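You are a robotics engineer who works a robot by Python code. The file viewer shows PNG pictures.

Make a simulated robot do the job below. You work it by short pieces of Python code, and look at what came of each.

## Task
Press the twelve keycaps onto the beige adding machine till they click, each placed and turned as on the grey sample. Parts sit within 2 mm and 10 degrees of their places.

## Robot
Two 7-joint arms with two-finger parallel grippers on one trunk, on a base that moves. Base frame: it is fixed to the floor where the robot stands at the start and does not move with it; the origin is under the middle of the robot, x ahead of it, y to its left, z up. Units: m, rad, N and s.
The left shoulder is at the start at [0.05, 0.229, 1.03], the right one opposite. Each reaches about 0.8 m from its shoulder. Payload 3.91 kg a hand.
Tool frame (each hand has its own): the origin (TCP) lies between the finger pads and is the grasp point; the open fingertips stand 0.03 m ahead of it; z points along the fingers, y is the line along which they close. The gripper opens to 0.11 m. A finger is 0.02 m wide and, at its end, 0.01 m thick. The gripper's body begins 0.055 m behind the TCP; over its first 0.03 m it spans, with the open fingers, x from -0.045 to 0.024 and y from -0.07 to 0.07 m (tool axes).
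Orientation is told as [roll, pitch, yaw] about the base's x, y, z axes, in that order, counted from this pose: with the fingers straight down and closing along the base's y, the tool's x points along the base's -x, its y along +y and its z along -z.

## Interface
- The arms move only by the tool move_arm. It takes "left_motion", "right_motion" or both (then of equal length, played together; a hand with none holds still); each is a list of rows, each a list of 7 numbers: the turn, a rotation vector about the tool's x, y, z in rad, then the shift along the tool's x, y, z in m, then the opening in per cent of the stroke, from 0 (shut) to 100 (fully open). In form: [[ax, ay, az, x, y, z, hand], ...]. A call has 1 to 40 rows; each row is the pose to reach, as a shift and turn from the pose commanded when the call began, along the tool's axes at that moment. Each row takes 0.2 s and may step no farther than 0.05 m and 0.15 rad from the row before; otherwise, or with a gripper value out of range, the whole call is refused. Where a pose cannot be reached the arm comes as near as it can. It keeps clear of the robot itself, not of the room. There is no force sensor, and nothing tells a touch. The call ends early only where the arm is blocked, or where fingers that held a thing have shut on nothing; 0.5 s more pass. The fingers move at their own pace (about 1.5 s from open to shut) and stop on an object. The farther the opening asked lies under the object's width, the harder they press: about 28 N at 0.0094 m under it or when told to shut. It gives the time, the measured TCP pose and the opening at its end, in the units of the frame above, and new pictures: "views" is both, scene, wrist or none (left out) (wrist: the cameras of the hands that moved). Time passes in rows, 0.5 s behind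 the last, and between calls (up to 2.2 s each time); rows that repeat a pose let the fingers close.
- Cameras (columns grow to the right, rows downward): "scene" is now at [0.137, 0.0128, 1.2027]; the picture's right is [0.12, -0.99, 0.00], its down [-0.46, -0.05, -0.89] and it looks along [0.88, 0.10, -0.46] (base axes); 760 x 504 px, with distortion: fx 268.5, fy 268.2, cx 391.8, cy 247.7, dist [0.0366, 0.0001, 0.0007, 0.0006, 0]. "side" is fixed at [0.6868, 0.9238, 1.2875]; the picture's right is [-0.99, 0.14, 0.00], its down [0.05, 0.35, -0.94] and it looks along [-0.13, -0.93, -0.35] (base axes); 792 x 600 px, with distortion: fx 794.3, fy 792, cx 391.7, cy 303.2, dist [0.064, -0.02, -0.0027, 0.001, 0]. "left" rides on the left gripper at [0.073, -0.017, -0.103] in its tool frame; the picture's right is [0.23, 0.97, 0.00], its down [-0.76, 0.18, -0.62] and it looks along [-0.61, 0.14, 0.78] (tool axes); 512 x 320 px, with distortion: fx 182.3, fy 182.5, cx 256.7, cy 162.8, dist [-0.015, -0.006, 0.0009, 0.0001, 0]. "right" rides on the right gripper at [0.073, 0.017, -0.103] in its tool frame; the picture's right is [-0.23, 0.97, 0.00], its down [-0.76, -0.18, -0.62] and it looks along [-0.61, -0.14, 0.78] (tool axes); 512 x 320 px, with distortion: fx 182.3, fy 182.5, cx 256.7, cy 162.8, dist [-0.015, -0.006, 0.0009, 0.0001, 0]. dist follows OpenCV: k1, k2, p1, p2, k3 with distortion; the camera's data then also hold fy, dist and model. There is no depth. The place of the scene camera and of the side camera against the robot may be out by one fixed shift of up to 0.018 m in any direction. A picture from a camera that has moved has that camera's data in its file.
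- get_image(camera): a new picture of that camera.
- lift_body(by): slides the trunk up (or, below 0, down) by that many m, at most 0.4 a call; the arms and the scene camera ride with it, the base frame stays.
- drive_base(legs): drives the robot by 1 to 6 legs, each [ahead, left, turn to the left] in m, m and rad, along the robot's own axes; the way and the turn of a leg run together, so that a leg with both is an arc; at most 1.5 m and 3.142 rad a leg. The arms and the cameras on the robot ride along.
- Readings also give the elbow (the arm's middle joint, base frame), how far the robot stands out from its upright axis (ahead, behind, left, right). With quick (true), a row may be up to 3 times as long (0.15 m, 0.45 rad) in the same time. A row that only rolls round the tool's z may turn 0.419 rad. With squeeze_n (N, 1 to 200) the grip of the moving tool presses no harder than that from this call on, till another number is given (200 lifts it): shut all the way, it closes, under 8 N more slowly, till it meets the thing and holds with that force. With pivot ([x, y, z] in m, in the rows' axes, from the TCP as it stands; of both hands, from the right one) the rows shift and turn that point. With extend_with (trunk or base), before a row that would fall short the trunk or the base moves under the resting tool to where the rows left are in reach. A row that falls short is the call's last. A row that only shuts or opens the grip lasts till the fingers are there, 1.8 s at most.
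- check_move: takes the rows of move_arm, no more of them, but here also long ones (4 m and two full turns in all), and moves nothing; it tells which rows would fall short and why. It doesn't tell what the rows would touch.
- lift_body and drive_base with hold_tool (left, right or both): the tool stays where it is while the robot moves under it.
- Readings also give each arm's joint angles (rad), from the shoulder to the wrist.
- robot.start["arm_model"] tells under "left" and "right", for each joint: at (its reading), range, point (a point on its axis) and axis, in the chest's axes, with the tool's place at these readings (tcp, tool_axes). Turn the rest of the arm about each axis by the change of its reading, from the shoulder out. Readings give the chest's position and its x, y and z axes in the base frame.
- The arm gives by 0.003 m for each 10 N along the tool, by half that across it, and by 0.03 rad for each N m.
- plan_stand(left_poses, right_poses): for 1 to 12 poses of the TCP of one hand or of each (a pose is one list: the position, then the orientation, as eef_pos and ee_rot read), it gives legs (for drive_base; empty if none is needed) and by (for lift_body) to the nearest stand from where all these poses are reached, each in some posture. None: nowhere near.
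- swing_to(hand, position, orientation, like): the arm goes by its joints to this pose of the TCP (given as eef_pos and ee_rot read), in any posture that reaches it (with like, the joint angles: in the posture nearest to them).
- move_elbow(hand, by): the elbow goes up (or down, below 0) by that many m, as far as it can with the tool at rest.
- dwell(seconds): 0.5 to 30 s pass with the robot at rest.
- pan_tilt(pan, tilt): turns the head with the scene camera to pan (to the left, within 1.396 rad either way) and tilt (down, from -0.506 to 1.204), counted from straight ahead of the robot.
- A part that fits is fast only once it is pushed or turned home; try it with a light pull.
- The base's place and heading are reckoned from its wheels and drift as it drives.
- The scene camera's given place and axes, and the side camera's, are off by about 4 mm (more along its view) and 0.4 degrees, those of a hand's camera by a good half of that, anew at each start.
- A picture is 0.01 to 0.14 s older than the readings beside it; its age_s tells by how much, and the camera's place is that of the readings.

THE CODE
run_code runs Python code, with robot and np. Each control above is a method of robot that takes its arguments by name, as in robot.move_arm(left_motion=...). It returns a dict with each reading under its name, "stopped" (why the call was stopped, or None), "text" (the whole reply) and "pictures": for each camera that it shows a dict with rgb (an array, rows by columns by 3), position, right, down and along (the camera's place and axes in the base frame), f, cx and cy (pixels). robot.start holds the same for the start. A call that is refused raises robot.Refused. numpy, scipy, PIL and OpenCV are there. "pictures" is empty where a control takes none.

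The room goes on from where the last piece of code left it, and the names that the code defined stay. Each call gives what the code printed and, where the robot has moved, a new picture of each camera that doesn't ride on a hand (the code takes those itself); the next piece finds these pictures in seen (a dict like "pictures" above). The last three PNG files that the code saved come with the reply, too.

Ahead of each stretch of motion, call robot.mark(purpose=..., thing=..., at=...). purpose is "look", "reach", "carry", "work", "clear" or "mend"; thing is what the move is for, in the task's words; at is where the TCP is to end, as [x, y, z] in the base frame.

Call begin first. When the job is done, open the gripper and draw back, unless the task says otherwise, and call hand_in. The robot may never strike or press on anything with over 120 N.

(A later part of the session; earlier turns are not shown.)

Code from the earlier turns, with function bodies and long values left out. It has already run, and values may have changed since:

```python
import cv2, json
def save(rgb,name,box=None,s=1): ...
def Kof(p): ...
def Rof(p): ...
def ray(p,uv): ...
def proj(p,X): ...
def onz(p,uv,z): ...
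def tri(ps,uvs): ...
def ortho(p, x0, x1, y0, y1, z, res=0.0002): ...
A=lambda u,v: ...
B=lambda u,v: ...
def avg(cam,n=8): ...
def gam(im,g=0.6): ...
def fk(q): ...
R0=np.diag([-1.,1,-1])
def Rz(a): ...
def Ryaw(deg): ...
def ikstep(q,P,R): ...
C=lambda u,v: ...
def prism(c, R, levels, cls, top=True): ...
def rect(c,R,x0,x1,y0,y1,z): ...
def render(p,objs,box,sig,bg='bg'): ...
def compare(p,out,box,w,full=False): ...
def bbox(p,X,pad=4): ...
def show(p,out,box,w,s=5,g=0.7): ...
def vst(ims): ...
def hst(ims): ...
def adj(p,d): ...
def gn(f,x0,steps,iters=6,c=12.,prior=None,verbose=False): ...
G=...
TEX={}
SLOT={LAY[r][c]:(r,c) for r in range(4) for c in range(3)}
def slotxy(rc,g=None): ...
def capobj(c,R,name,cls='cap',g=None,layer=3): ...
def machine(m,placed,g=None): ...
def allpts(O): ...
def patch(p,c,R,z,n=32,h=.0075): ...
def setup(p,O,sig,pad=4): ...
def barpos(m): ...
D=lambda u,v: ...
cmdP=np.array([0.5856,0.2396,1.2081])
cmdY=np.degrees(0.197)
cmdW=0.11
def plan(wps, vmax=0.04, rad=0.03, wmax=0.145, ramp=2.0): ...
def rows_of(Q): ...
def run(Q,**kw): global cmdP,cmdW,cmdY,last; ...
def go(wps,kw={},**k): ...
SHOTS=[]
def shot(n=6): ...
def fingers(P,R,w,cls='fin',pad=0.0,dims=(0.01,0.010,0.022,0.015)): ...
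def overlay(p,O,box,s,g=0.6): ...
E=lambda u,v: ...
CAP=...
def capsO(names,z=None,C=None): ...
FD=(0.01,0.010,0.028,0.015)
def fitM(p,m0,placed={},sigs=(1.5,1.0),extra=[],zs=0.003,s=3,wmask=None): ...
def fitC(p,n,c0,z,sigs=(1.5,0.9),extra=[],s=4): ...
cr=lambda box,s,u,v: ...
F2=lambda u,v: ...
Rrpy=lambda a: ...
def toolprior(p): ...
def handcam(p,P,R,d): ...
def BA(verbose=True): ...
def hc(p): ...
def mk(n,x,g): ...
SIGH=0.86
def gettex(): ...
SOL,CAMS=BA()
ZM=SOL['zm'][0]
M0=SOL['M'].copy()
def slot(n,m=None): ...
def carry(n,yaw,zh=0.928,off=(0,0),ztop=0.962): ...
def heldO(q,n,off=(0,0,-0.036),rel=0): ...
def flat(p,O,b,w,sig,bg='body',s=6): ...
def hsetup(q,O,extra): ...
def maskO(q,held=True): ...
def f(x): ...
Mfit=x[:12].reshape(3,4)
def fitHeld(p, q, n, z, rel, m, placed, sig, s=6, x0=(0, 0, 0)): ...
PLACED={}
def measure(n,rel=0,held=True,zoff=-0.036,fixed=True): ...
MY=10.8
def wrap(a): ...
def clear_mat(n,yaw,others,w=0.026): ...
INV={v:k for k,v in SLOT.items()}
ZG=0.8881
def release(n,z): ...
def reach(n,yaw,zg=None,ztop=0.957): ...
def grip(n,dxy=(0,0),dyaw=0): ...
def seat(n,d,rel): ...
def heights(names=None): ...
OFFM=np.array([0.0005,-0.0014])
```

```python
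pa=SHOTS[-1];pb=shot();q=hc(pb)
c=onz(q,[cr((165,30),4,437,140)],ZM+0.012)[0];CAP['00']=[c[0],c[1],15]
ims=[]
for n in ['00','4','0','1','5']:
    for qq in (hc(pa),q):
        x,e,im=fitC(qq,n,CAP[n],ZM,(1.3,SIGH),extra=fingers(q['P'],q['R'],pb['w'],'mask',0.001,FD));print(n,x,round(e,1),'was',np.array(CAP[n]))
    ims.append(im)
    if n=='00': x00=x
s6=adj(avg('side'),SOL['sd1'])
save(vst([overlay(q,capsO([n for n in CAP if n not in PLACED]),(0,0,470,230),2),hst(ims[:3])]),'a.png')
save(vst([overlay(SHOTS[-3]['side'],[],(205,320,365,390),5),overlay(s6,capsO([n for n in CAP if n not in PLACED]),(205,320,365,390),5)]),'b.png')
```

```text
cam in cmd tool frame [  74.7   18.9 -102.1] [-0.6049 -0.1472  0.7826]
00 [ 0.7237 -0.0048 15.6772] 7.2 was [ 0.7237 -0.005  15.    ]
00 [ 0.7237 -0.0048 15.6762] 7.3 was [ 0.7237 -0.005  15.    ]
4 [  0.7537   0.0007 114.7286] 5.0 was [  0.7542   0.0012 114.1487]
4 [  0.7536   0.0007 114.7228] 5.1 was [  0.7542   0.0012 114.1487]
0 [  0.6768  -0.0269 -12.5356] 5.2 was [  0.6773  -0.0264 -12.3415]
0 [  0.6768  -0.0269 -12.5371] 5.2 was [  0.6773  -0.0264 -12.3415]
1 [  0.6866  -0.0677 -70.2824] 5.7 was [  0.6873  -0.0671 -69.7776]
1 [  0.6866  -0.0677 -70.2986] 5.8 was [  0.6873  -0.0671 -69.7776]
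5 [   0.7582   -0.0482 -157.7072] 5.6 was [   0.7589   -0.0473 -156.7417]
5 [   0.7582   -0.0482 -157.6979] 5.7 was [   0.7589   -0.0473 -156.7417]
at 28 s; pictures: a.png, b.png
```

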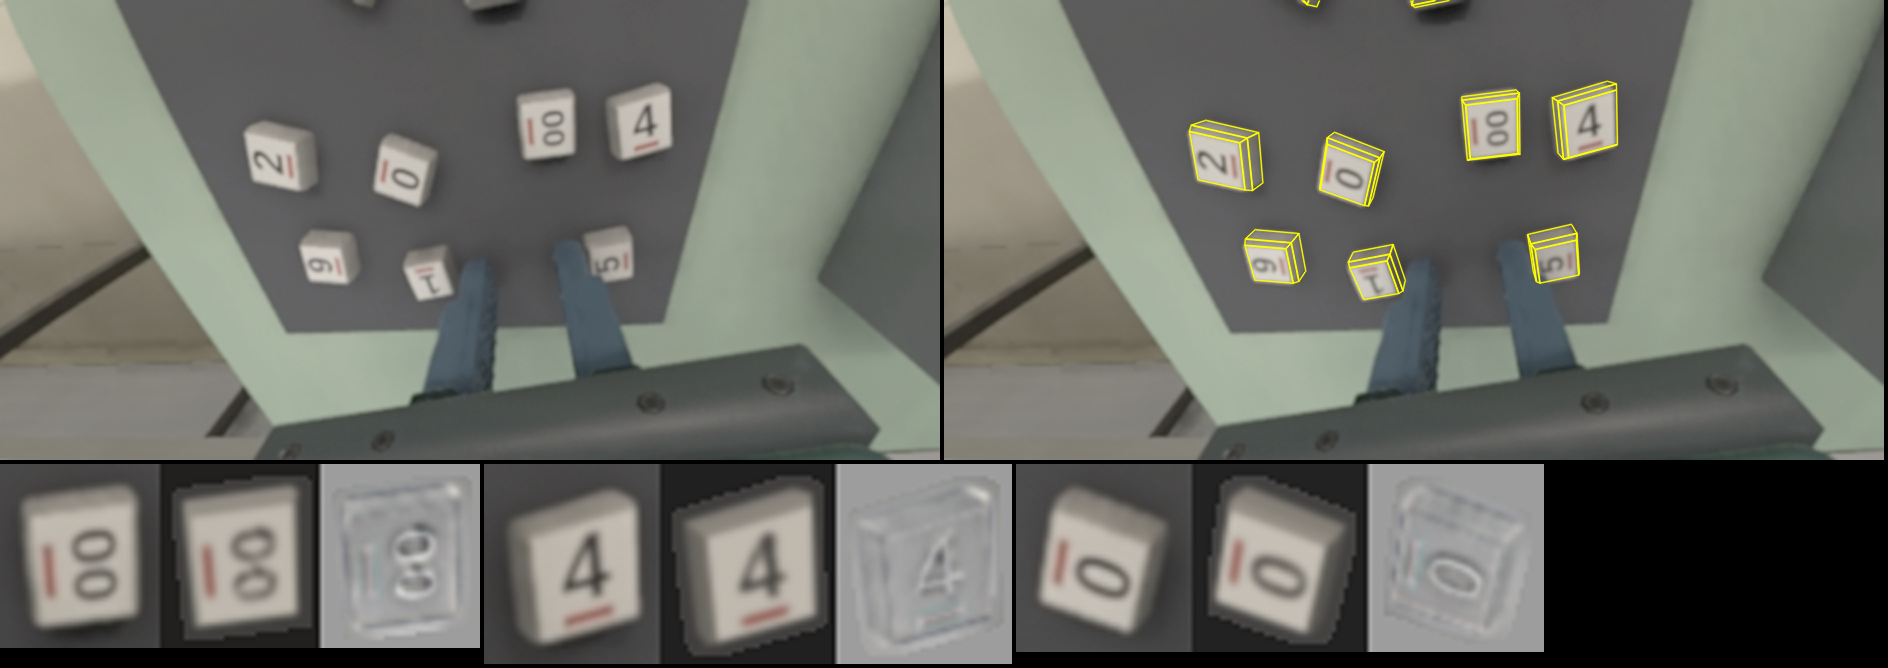

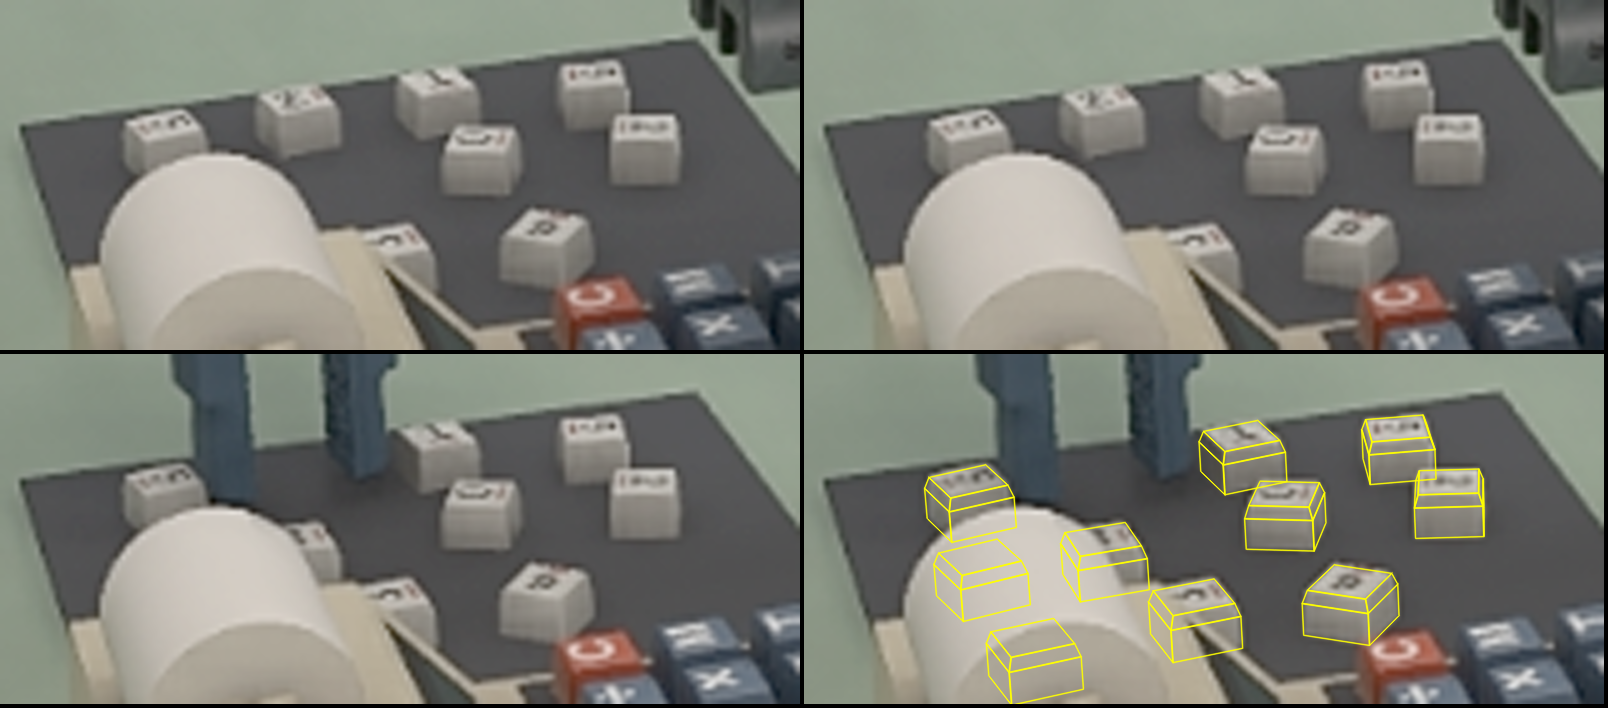

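```python
CAP['00']=[x00[0]+0.0005,x00[1]+0.0005,15.8];CAP['4'][2]=114.6;CAP['5']=[0.7588,-0.0476,-157.3]
def replan(maxsh=2):
    OPT={};left=[n for n in CAP if n not in PLACED]
    for n in left:
        OPT[n]=[]
        for k in range(4):
            for m in(-1,0,1):
                d=wrap(CAP[n][2]-MY)+360*m;pl=MY-90*k;pk=pl+d
                if abs(d)<=180 and -275<=pk<=(23 if CAP[n][1]>-0.03 else 15): OPT[n].append((k,pk,pl,{o for o in left if o!=n and clear_mat(n,pk,[o])<0.004}))
    beam=[(0,frozenset(PLACED),cmdY,0,[])]
    for step in range(len(left)):
        nb={}
        for c,done,y,sh,path in beam:
            for n in left:
                if n in done: continue
                r,cc=SLOT[n]
                for k,pk,pl,blk in OPT[n]:
                    if blk-done: continue
                    s=any(INV.get(a) in done for a in ([(r,cc-1),(r,cc+1)] if k%2==0 else [(r-1,cc),(r+1,cc)]))
                    if sh+s>maxsh: continue
                    c2=c+abs(pk-y)*(3 if step==0 else 1)+max(0,abs(pk-y)-60)+(25 if k>=2 else 0);key=(done|{n},pl,sh+s)
                    if key not in nb or nb[key][0]>c2: nb[key]=(c2,done|{n},pl,sh+s,path+[(n,k,round(float(pk),1),pl,s)])
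        beam=sorted(nb.values(),key=lambda a:a[0])
    for b in beam[:3]: print(round(b[0]),b[4])
replan()
```

```text
452 [('1', 0, -69.8, 10.8, False), ('3', 0, 17.5, 10.8, False), ('9', 2, 3.1, -169.2, False), ('6', 2, -117.5, -169.2, False), ('2', 3, -94.8, -259.2, False), ('8', 1, -250.6, -79.2, False), ('0', 0, -12.3, 10.8, False), ('00', 0, 15.8, 10.8, True), ('4', 2, -65.4, -169.2, False), ('5', 0, -157.3, 10.8, True)]
536 [('1', 0, -69.8, 10.8, False), ('3', 0, 17.5, 10.8, False), ('9', 2, 3.1, -169.2, False), ('6', 2, -117.5, -169.2, False), ('2', 3, -94.8, -259.2, False), ('8', 1, -250.6, -79.2, False), ('0', 0, -12.3, 10.8, False), ('00', 0, 15.8, 10.8, True), ('4', 2, -65.4, -169.2, False), ('5', 1, -247.3, -79.2, True)]
at 28 s; pictures: none, as the robot has not moved
```

```python
def look_cap(n):
    p=shot();q=hc(p);U=q['R']@R0
    x,e,im=fitC(q,n,CAP[n],ZM,(1.3,SIGH),extra=fingers(q['P'],q['R'],p['w'],'mask',0.0,FD));tip=q['P']+U@[0,0,-.03]
    d=U.T@(np.r_[x[:2],tip[2]]-tip);dy=wrap(x[2]-cmdY);dy=(dy+45)%90-45
    a=patch(q,np.r_[x[:2],ZM],Rz(np.radians(x[2])),G['H']);g=a[2:25,3:-3,1].ravel()
    sc_={o:-np.corrcoef(g,cv2.GaussianBlur(TEX[o],(0,0),1.3)[2:25,3:-3].ravel())[0,1] for o in SLOT};best=sorted(sc_,key=sc_.get)[::-1]
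    print('cap',n,'seen',x,'rms',round(e,1),'in tool(mm)',(d*1000).round(2),'dyaw',round(dy,1),'tip z',tip[2].round(4),[(o,round(sc_[o],2)) for o in best[:2]])
    left=[o for o in CAP if o not in PLACED and o!=n]
    save(vst([overlay(q,capsO(left),(165,30,360,200),4),im]),'p.png')
    return best[0]==n and sc_[n]>0.55 and np.linalg.norm(d)<0.0025 and abs(dy)<5,U@d
def reach(n,yaw,zg=None,ztop=0.957):
    zg=zg or ZG;t=np.array(CAP[n][:2])+OFFM;robot.mark(purpose='reach',thing='keycap '+n,at=[float(t[0]),float(t[1]),zg])
    go([(cmdP[0],cmdP[1],max(0.936,cmdP[2]+.005),cmdY,max(cmdW,0.008),0.02),(cmdP[0],cmdP[1]-0.015,ztop,cmdY+(yaw-cmdY)*.1,0.026),(t[0],t[1]+0.012,ztop-0.005,cmdY+(yaw-cmdY)*.85,0.026),(t[0],t[1],zg+0.02,yaw,0.026,0.025),(t[0],t[1],zg,yaw,0.026,0.012)],rad=0.04)
    return look_cap(n)
OFFM=np.array([-0.0005,-0.0018]);t=np.array(CAP['1'][:2])+OFFM
robot.mark(purpose='reach',thing='keycap 1',at=[float(t[0]),float(t[1]),ZG])
go([(cmdP[0],cmdP[1],0.912,cmdY,0.026,0.013),(t[0],t[1],0.912,-69.8,0.026,0.016),(t[0],t[1],ZG,-69.8,0.026,0.010)],rad=0.011,ramp=1.5)
ok,d=look_cap('1');print(ok)
```

```text
t=29.5 n=8 cmd=[ 0.6868 -0.0689  0.8881] yaw=-69.8 err_mm=[0.1 1.5 0.1] rot=[0.    0.001 0.001] w=0.0262 q=[2.136, 1.269, -2.121, 1.644, -1.41, 1.553, -1.4] elb=[0.4155, -0.2012, 1.0839]
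cam in cmd tool frame [  74.3   16.2 -101.8] [-0.6063 -0.1405  0.7827]
cap 1 seen [  0.6867  -0.0675 -70.0477] rms 5.0 in tool(mm) [-0.41  0.39 -0.  ] dyaw -0.2 tip z 0.8577 [('1', np.float64(0.96)), ('2', np.float64(0.6))]
True
at 30 s; pictures: scene, side, p.png
```

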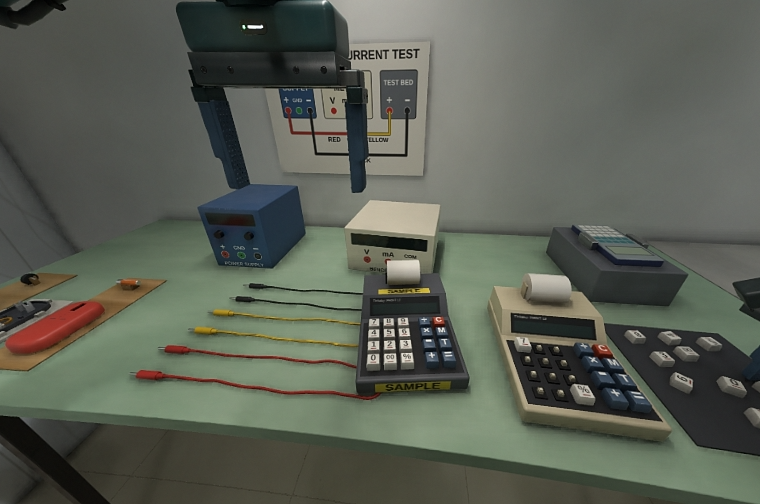

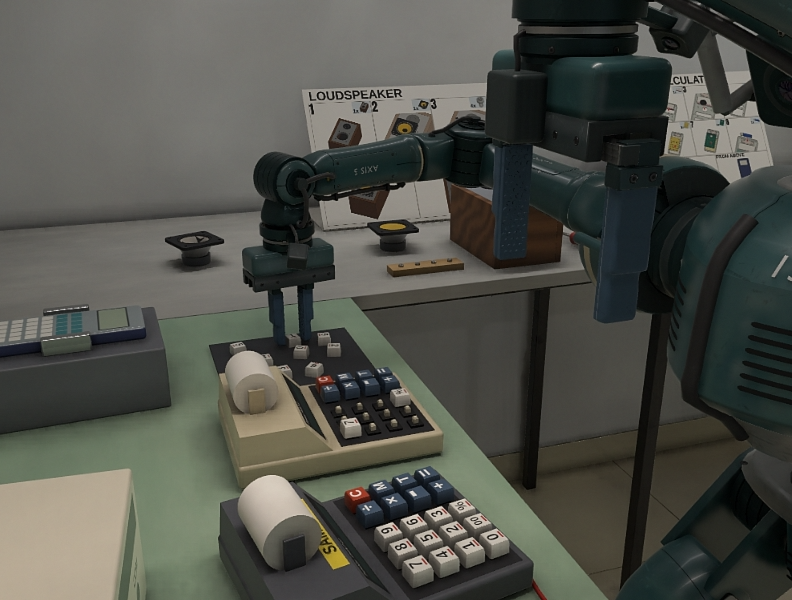

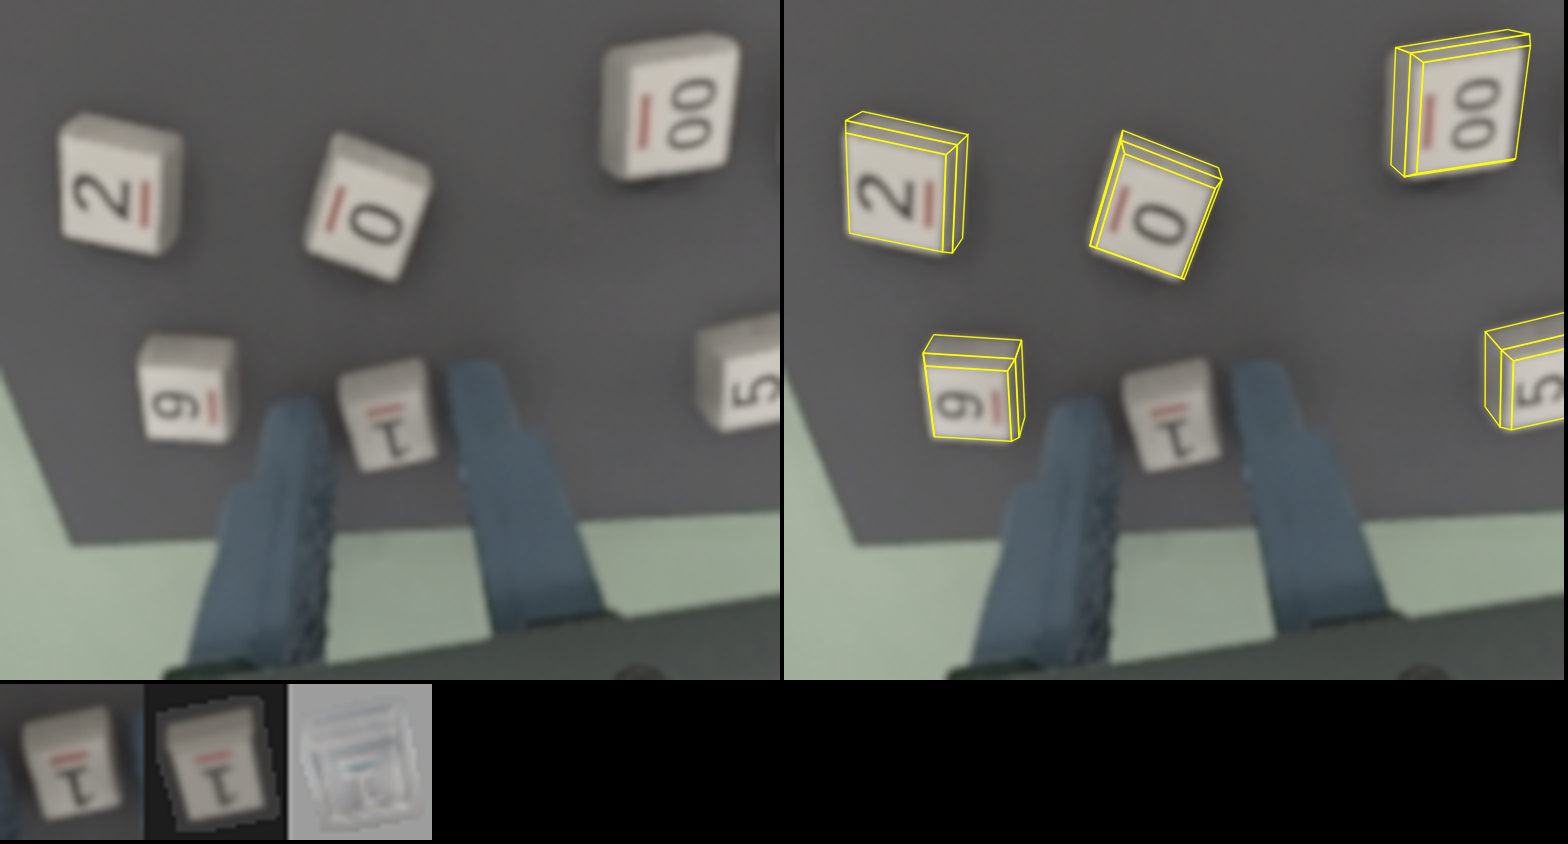

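```python
grip('1');carry('1',10.8,0.928,(-0.0001,-0.0006),ztop=0.955);d=measure('1',0)
```

```text
t=30.3 n=1 cmd=[ 0.6868 -0.0689  0.8881] yaw=-69.8 err_mm=[0.1 1.5 0.1] rot=[0.    0.001 0.001] w=0.0172 q=[2.136, 1.267, -2.121, 1.644, -1.41, 1.553, -1.4] elb=[0.4155, -0.2012, 1.0839]
t=33.5 n=14 cmd=[0.5907 0.2199 0.928 ] yaw=10.8 err_mm=[-0.3  1.2 -0.5] rot=[ 0.     0.005 -0.001] w=0.0172 q=[2.082, 0.682, -1.888, 1.962, -1.199, 1.445, -1.939] elb=[0.5212, -0.0677, 1.1454]
cam in cmd tool frame [  72.3   19.1 -102. ] [-0.605  -0.1432  0.7833]
M-M0 [-0.44  0.14 -0.62 -1.3 ] rms 5.7 tip-stem [ 0.13  0.28 21.01] z vs cmd 0.04
in hand [-0.36  0.09 -2.93] rms 5.8 cap-stem [-0.26  0.3  15.01] hand dyaw -0.1
at 33 s; pictures: scene, side, m2.png
```

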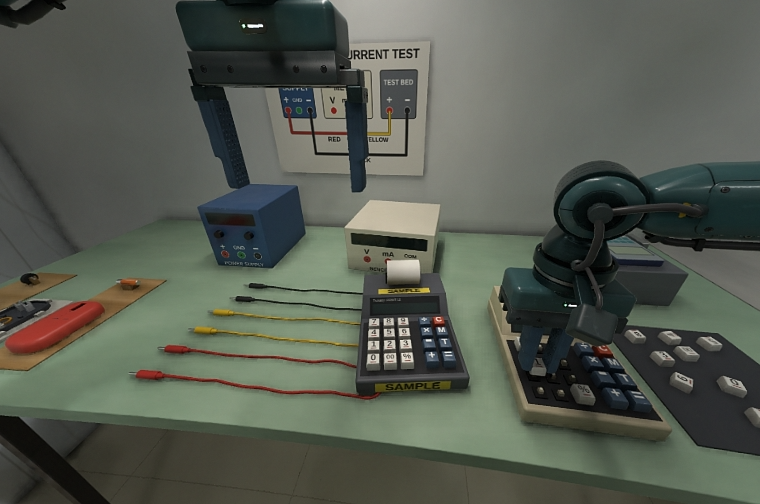

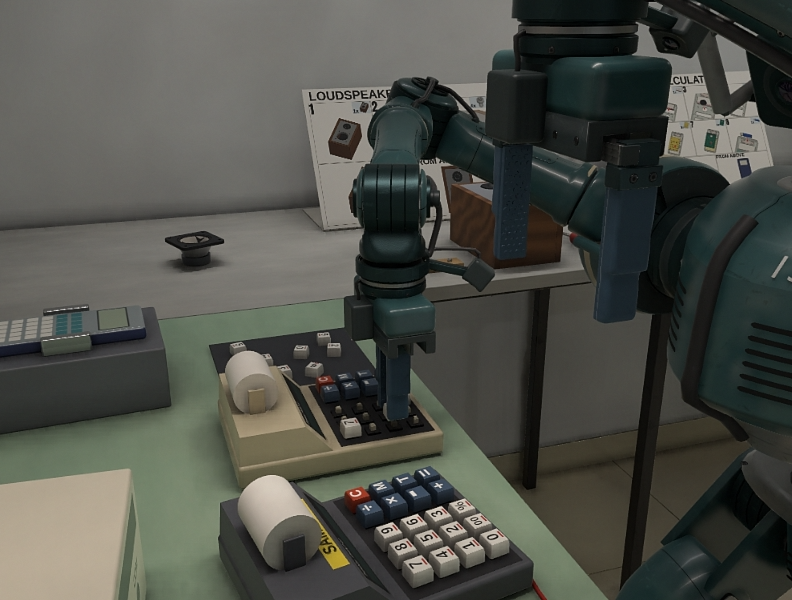

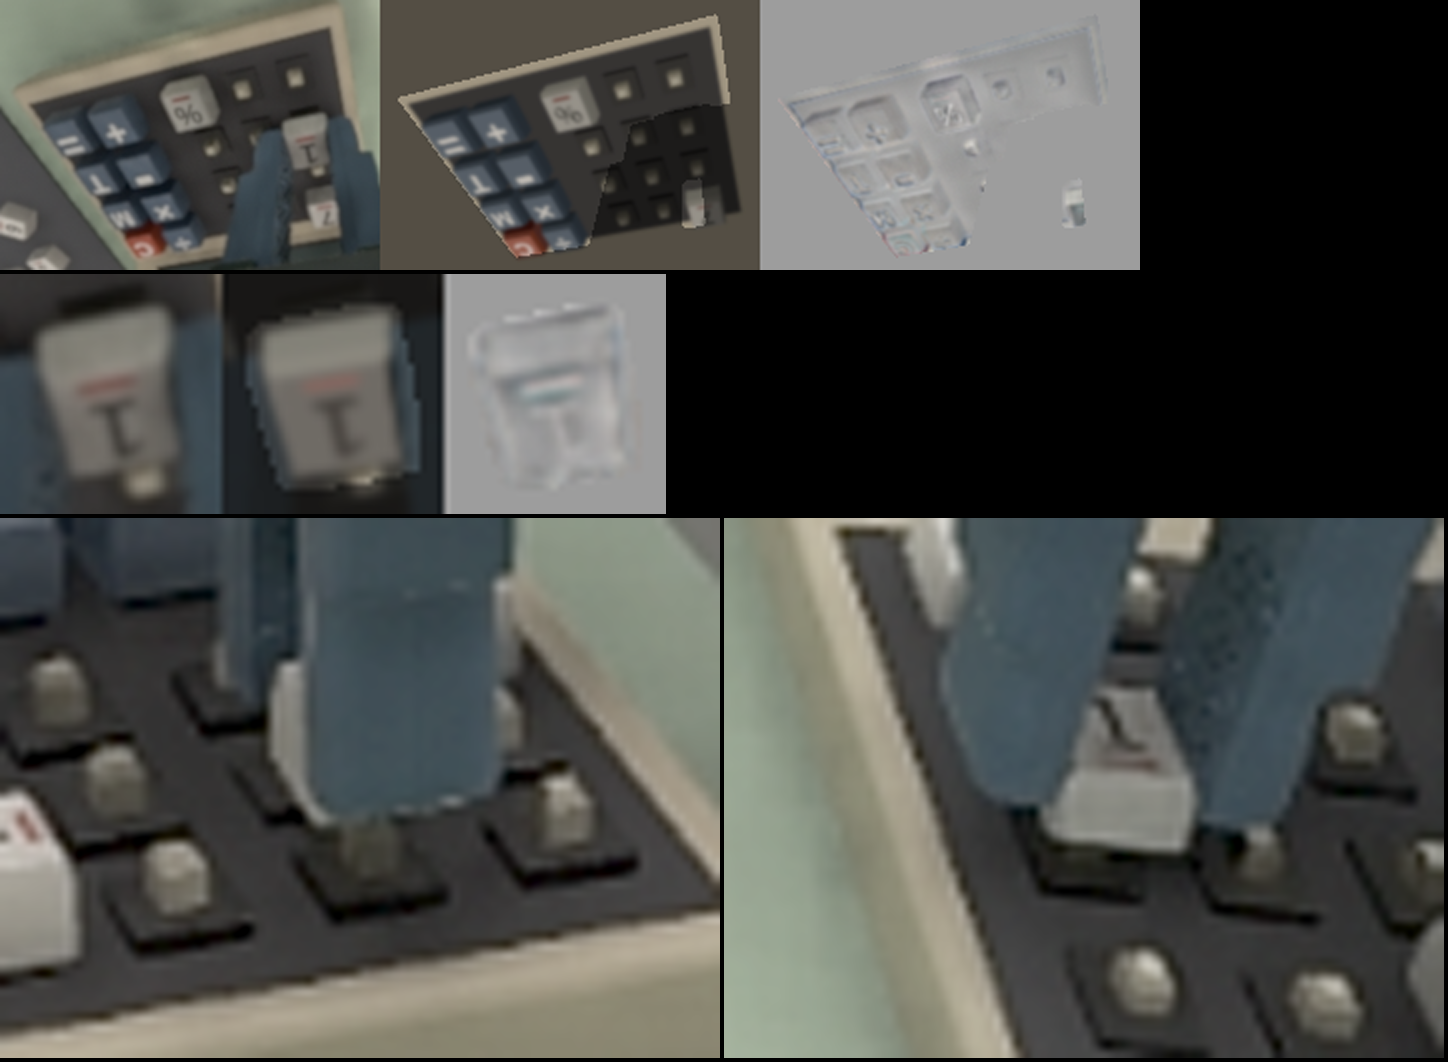

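```python
if seat('1',d,0):
    release('1',0.9163);OFFM=np.array([0.0,-0.0007]);ok,d=reach('3',17.5);print(ok);heights()
```

```text
t=35.6 n=10 cmd=[0.5911 0.2197 0.9177] yaw=10.8 err_mm=[ 0.4  2.1 -0.6] rot=[-0.001  0.    -0.003] w=0.0172 q=[2.079, 0.681, -1.916, 1.974, -1.216, 1.415, -1.934] elb=[0.5191, -0.069, 1.1428]
cam in cmd tool frame [  74.1   18.5 -102.6] [-0.6062 -0.1424  0.7824]
M-M0 [ 0.01 -0.03  0.7  -1.35] rms 6.3 tip-stem [-0.01  0.18  9.64] z vs cmd -1.03
in hand [-0.01  0.03 -2.62] rms 5.0 cap-stem [-0.02  0.2   3.64] hand dyaw -0.1
CHECK 0.009642991720343441
at 36 s; pictures: scene, side, m0.png
```

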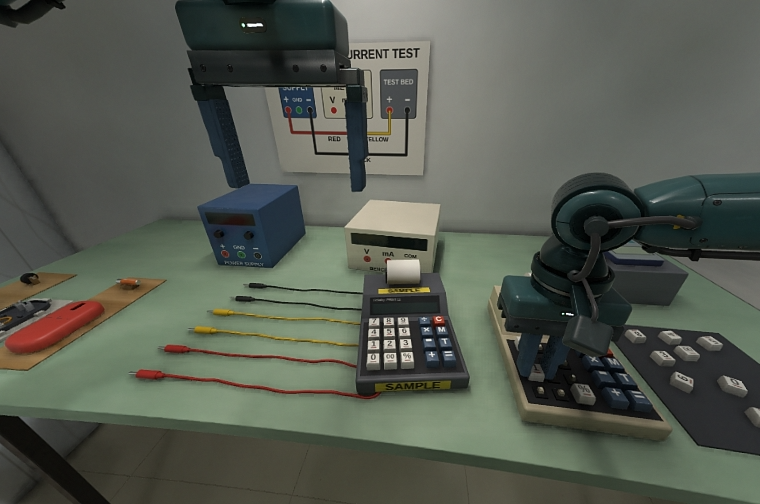

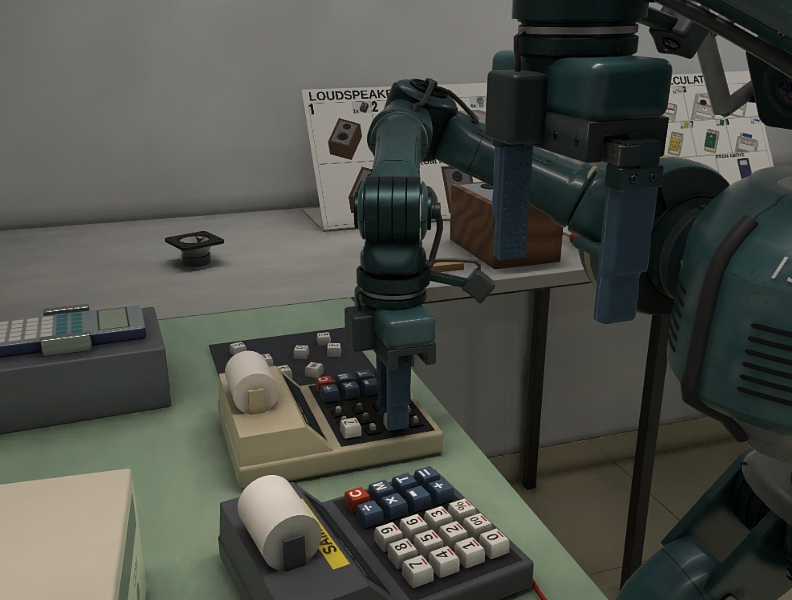

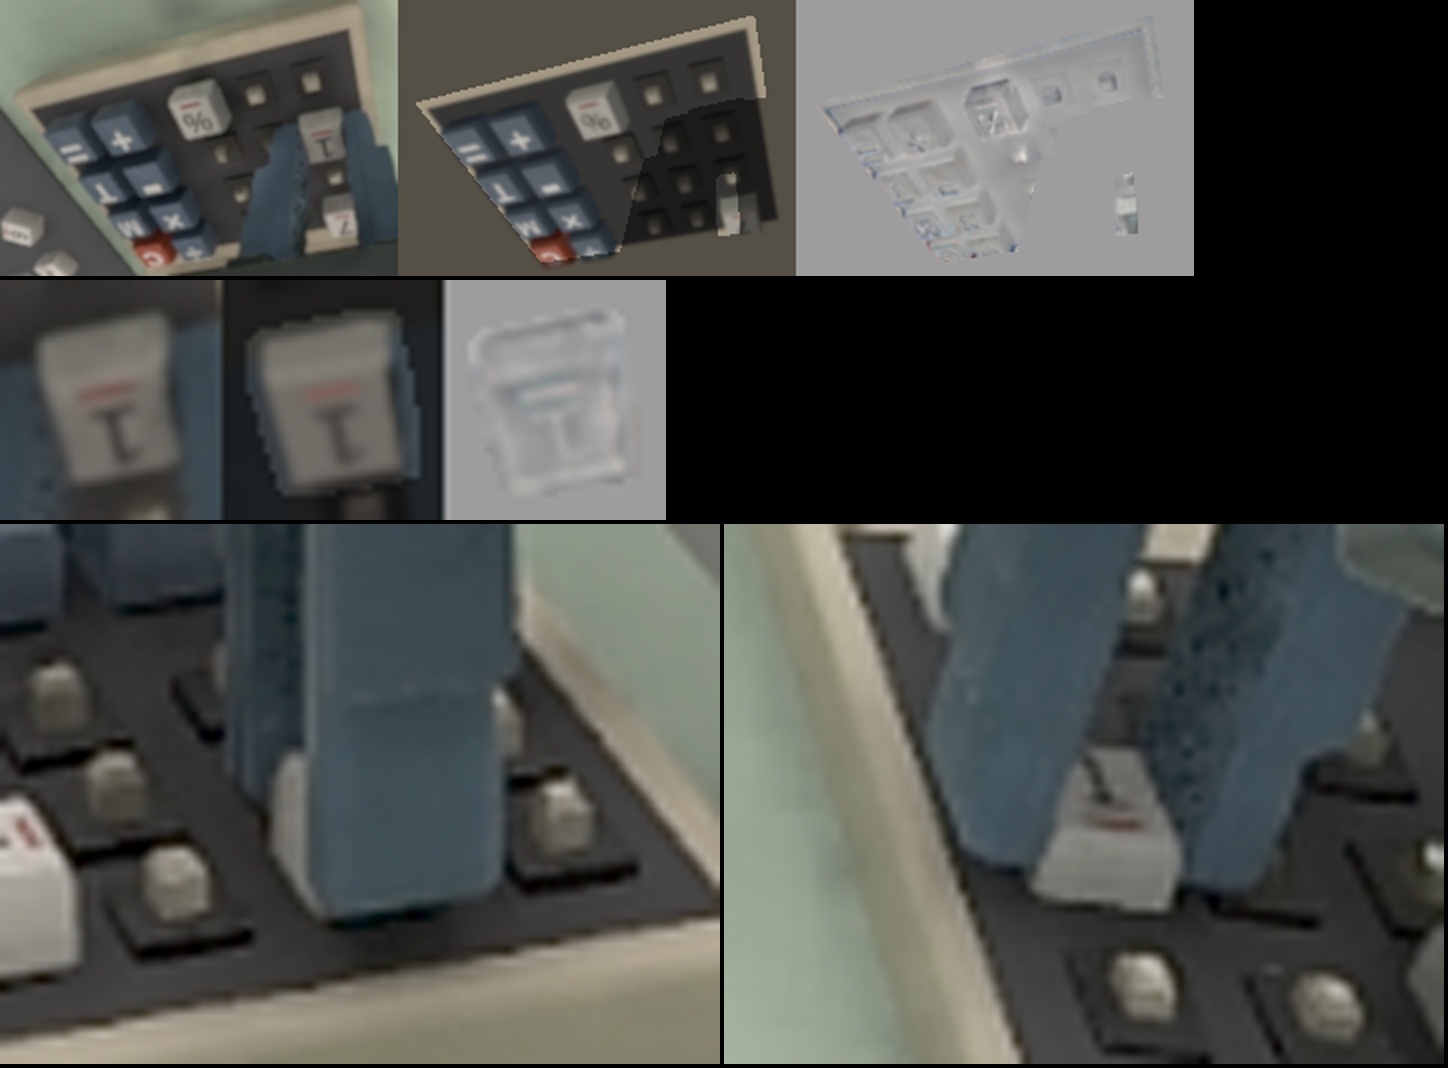

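```python
def heldheight(n,rel):
    p=SHOTS[-1];q=hc(p);ims=[]
    for key,m in (('side',Mfit[0]),('scene',None)):
        cam=p[key]
        if m is None: m,e,_=fitM(cam,Mfit[1],PLACED,sigs=(.45,),extra=maskO(q),zs=0.0001)
        R=Rz(m[3]);u,v=proj(cam,slot(n)+[0,0,.012])[0].astype(int)
        ims.append(overlay(cam,[capobj(slot(n,m)+[0,0,G['seat']],R,n)],(u-25,v-22,u+25,v+22),14))
    save(vst(ims),'a.png')
heldheight('1',0)
```

```text
at 36 s; pictures: a.png
```

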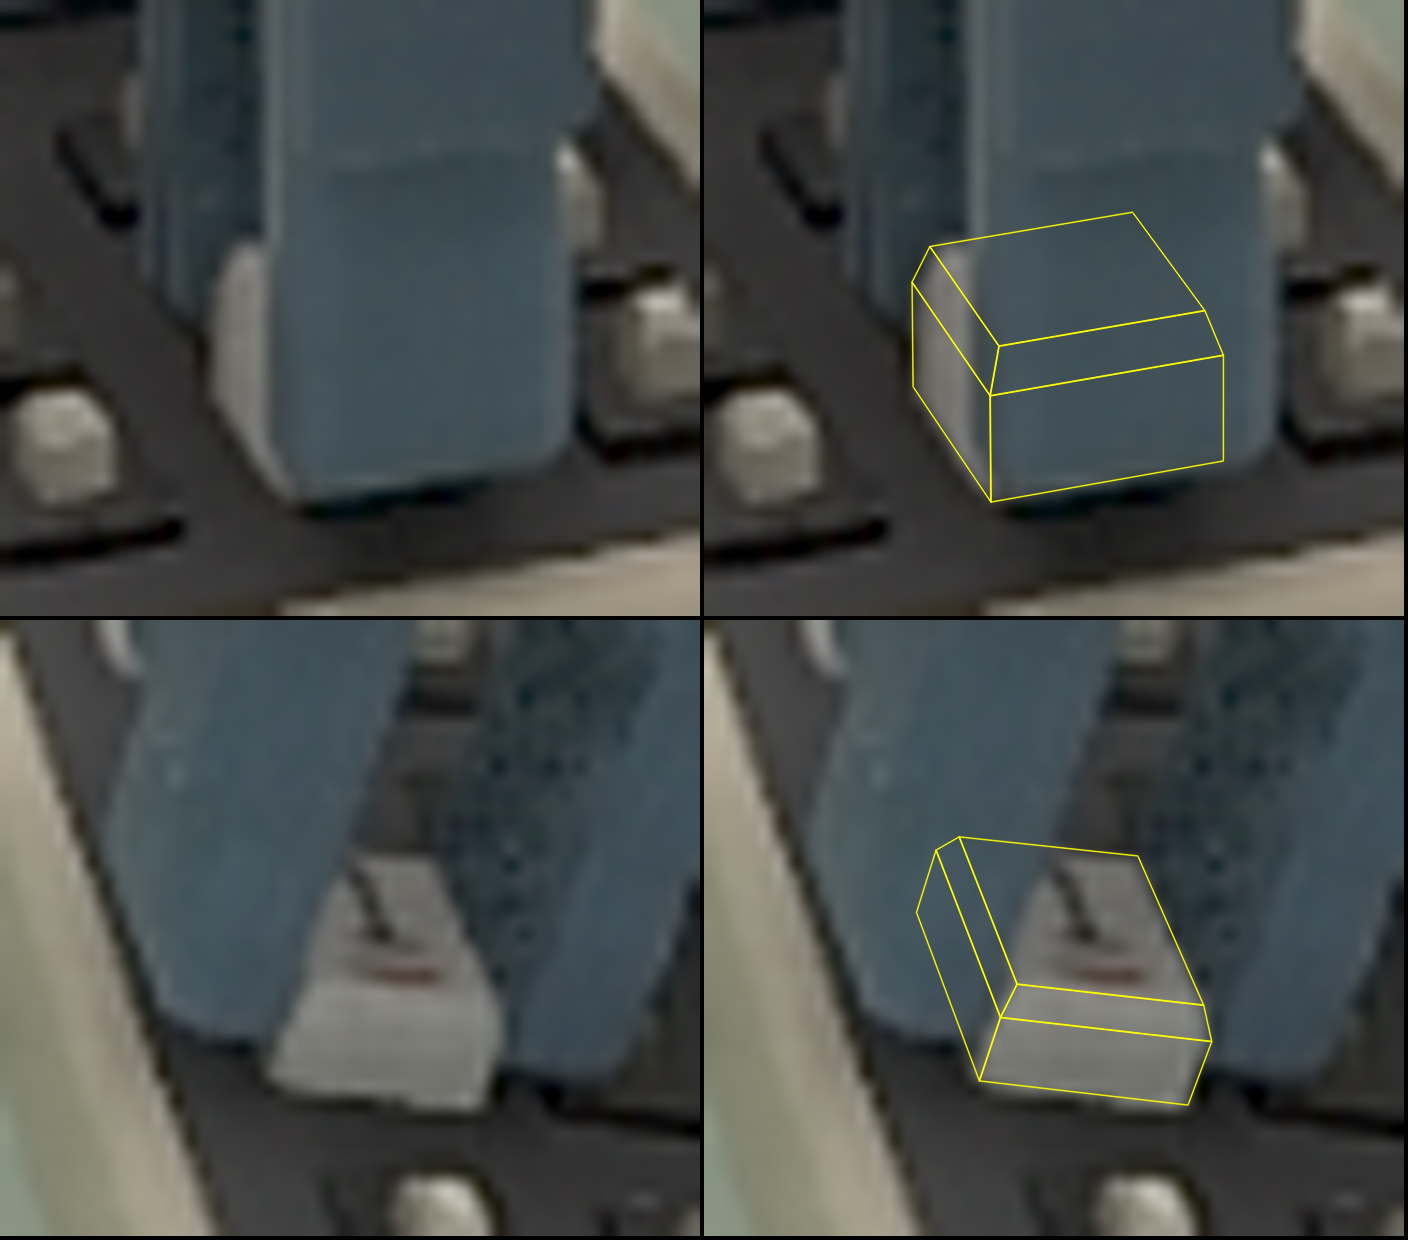

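```python
def seat(n,d,rel):
    f=np.array([np.cos(np.radians(cmdY)),np.sin(np.radians(cmdY))]);assert np.linalg.norm(d[:2])<0.003
    x,y=cmdP[:2]-d[:2]+0.0001*f;Y=np.radians(cmdY);z0=cmdP[2];free=SHOTS[-1]['tip'][2]-cmdP[2]
    robot.mark(purpose='work',thing='keycap '+n,at=[float(x),float(y),0.916])
    run(np.array([[x,y,z,Y,0] for z in (z0-0.0012,0.925,0.9225,0.9198,0.917,0.9142,0.912,0.9115,0.9148,0.9183)]))
    measure(n,rel);t=SHOTS[-1]['tip'][2];lag=free-(t-cmdP[2]);ok=lag>0.0009 and t<0.0101
    print('HOLDS' if ok else 'CHECK','tip',round(t*1000,2),'held back by',round(lag*1000,2));return ok
release('1',0.9167);OFFM=np.array([0.0,-0.0007]);ok,d=reach('3',17.5);print(ok);heights()
```

```text
t=36.4 n=2 cmd=[0.5911 0.2197 0.9167] yaw=10.8 err_mm=[0.5 2.  0.4] rot=[-0.001  0.    -0.003] w=0.0214 q=[2.077, 0.681, -1.916, 1.974, -1.216, 1.415, -1.934] elb=[0.5191, -0.069, 1.1428]
t=39.2 n=12 cmd=[0.7015 0.0322 0.8881] yaw=17.5 err_mm=[-0.4  3.2 -1.2] rot=[0.002 0.002 0.002] w=0.0263 q=[2.002, 1.049, -1.998, 1.663, -1.363, 1.506, -2.691] elb=[0.4696, -0.1577, 1.0928]
cam in cmd tool frame [  74.2   17.3 -103.4] [-0.6067 -0.1392  0.7826]
cap 3 seen [ 0.7014  0.0333 16.9364] rms 6.7 in tool(mm) [ 0.53 -0.18  0.  ] dyaw -0.6 tip z 0.8578 [('3', np.float64(0.96)), ('8', np.float64(0.83))]
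True
side camera (ahead, up) mm from the seat: {'7': (-0.08, 0.14), '%': (-0.76, 0.27), '1': (-0.05, 0.05)}
at 39 s; pictures: scene, side, p.png, s.png
```

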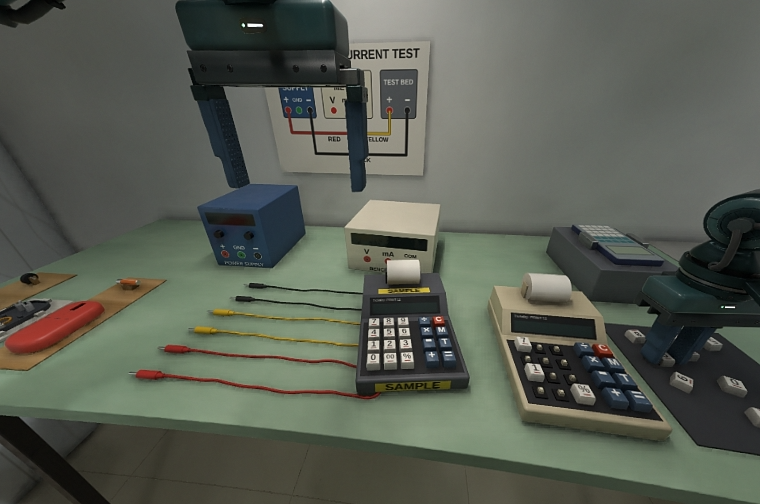

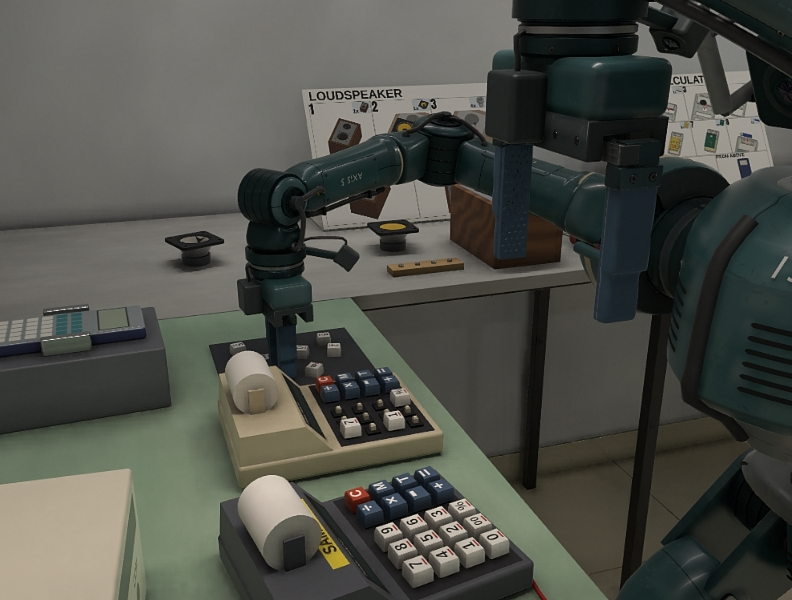

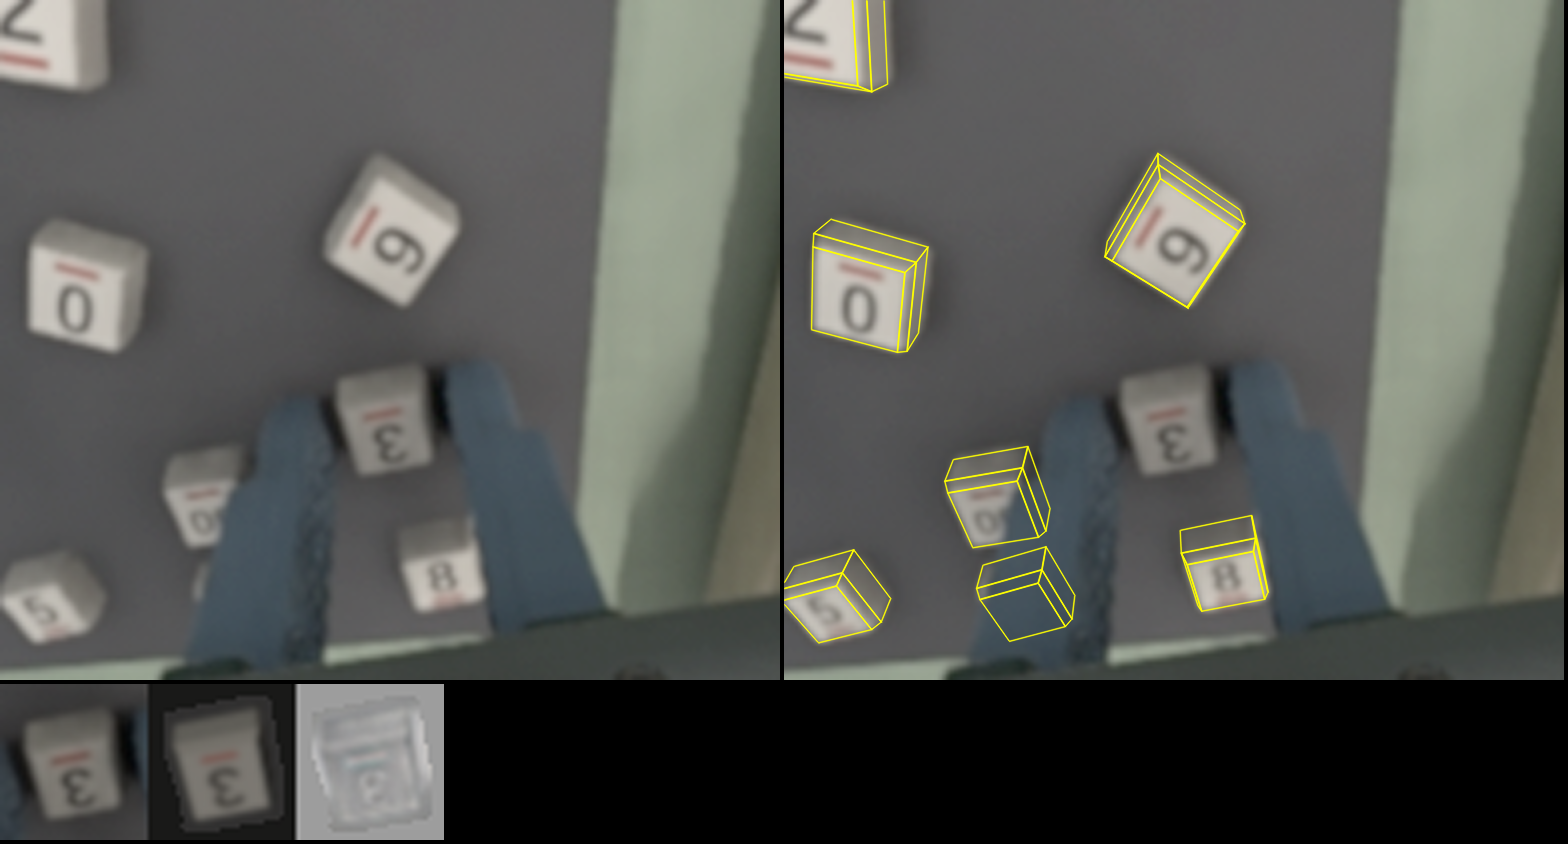

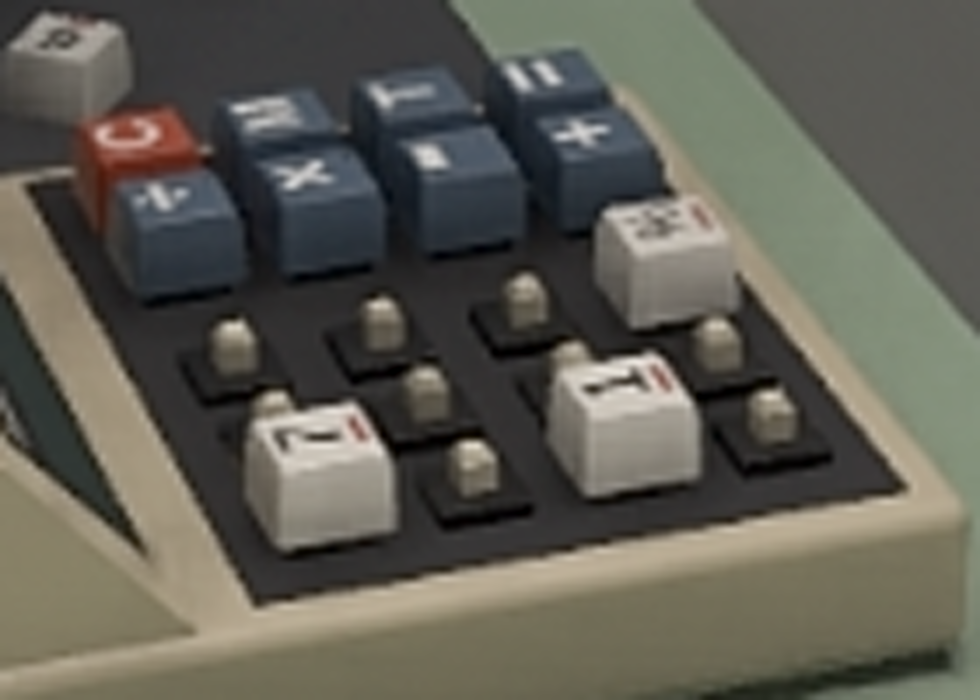

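```python
grip('3');carry('3',10.8,0.928,(-0.0005,-0.0008),ztop=0.957);d=measure('3',0)
if np.linalg.norm(d[:2])<0.0016 and np.abs(SHOTS[-1]['m']-M0)[:3].max()<0.0016: seat('3',d,0)
```

```text
t=40.0 n=1 cmd=[0.7015 0.0322 0.8881] yaw=17.5 err_mm=[-0.4  3.2 -1.1] rot=[0.002 0.002 0.004] w=0.0172 q=[2.002, 1.049, -1.997, 1.665, -1.363, 1.506, -2.691] elb=[0.4696, -0.1577, 1.0928]
t=42.6 n=10 cmd=[0.599  0.1746 0.928 ] yaw=10.8 err_mm=[-0.1  1.6 -0.2] rot=[-0.005 -0.001 -0.002] w=0.0172 q=[2.107, 0.82, -1.92, 2.0, -1.223, 1.478, -2.03] elb=[0.4991, -0.1052, 1.1389]
cam in cmd tool frame [  72.6   19.5 -102. ] [-0.6076 -0.1448  0.781 ]
M-M0 [-0.26 -0.26  0.09 -1.25] rms 7.6 tip-stem [-0.11  0.61 20.54] z vs cmd -0.43
in hand [ 0.57 -0.04 -1.38] rms 4.7 cap-stem [ 0.47  0.66 14.54] hand dyaw -0.18
t=44.9 n=10 cmd=[0.5986 0.1739 0.9183] yaw=10.8 err_mm=[-0.3  1.8 -2. ] rot=[-0.005 -0.001 -0.002] w=0.0172 q=[2.084, 0.826, -1.927, 2.014, -1.25, 1.461, -2.023] elb=[0.5017, -0.1059, 1.1324]
cam in cmd tool frame [ 72.9  19.1 -99.5] [-0.6063 -0.1468  0.7815]
M-M0 [-0.52 -0.51  0.46 -0.22] rms 8.0 tip-stem [-0.45 -0.02  9.02] z vs cmd -2.25
in hand [ 0.93  0.   -0.95] rms 4.4 cap-stem [0.47 0.12 3.02] hand dyaw -0.22
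HOLDS tip 9.02 held back by 1.82
at 45 s; pictures: scene, side, m2.png, m0.png
```

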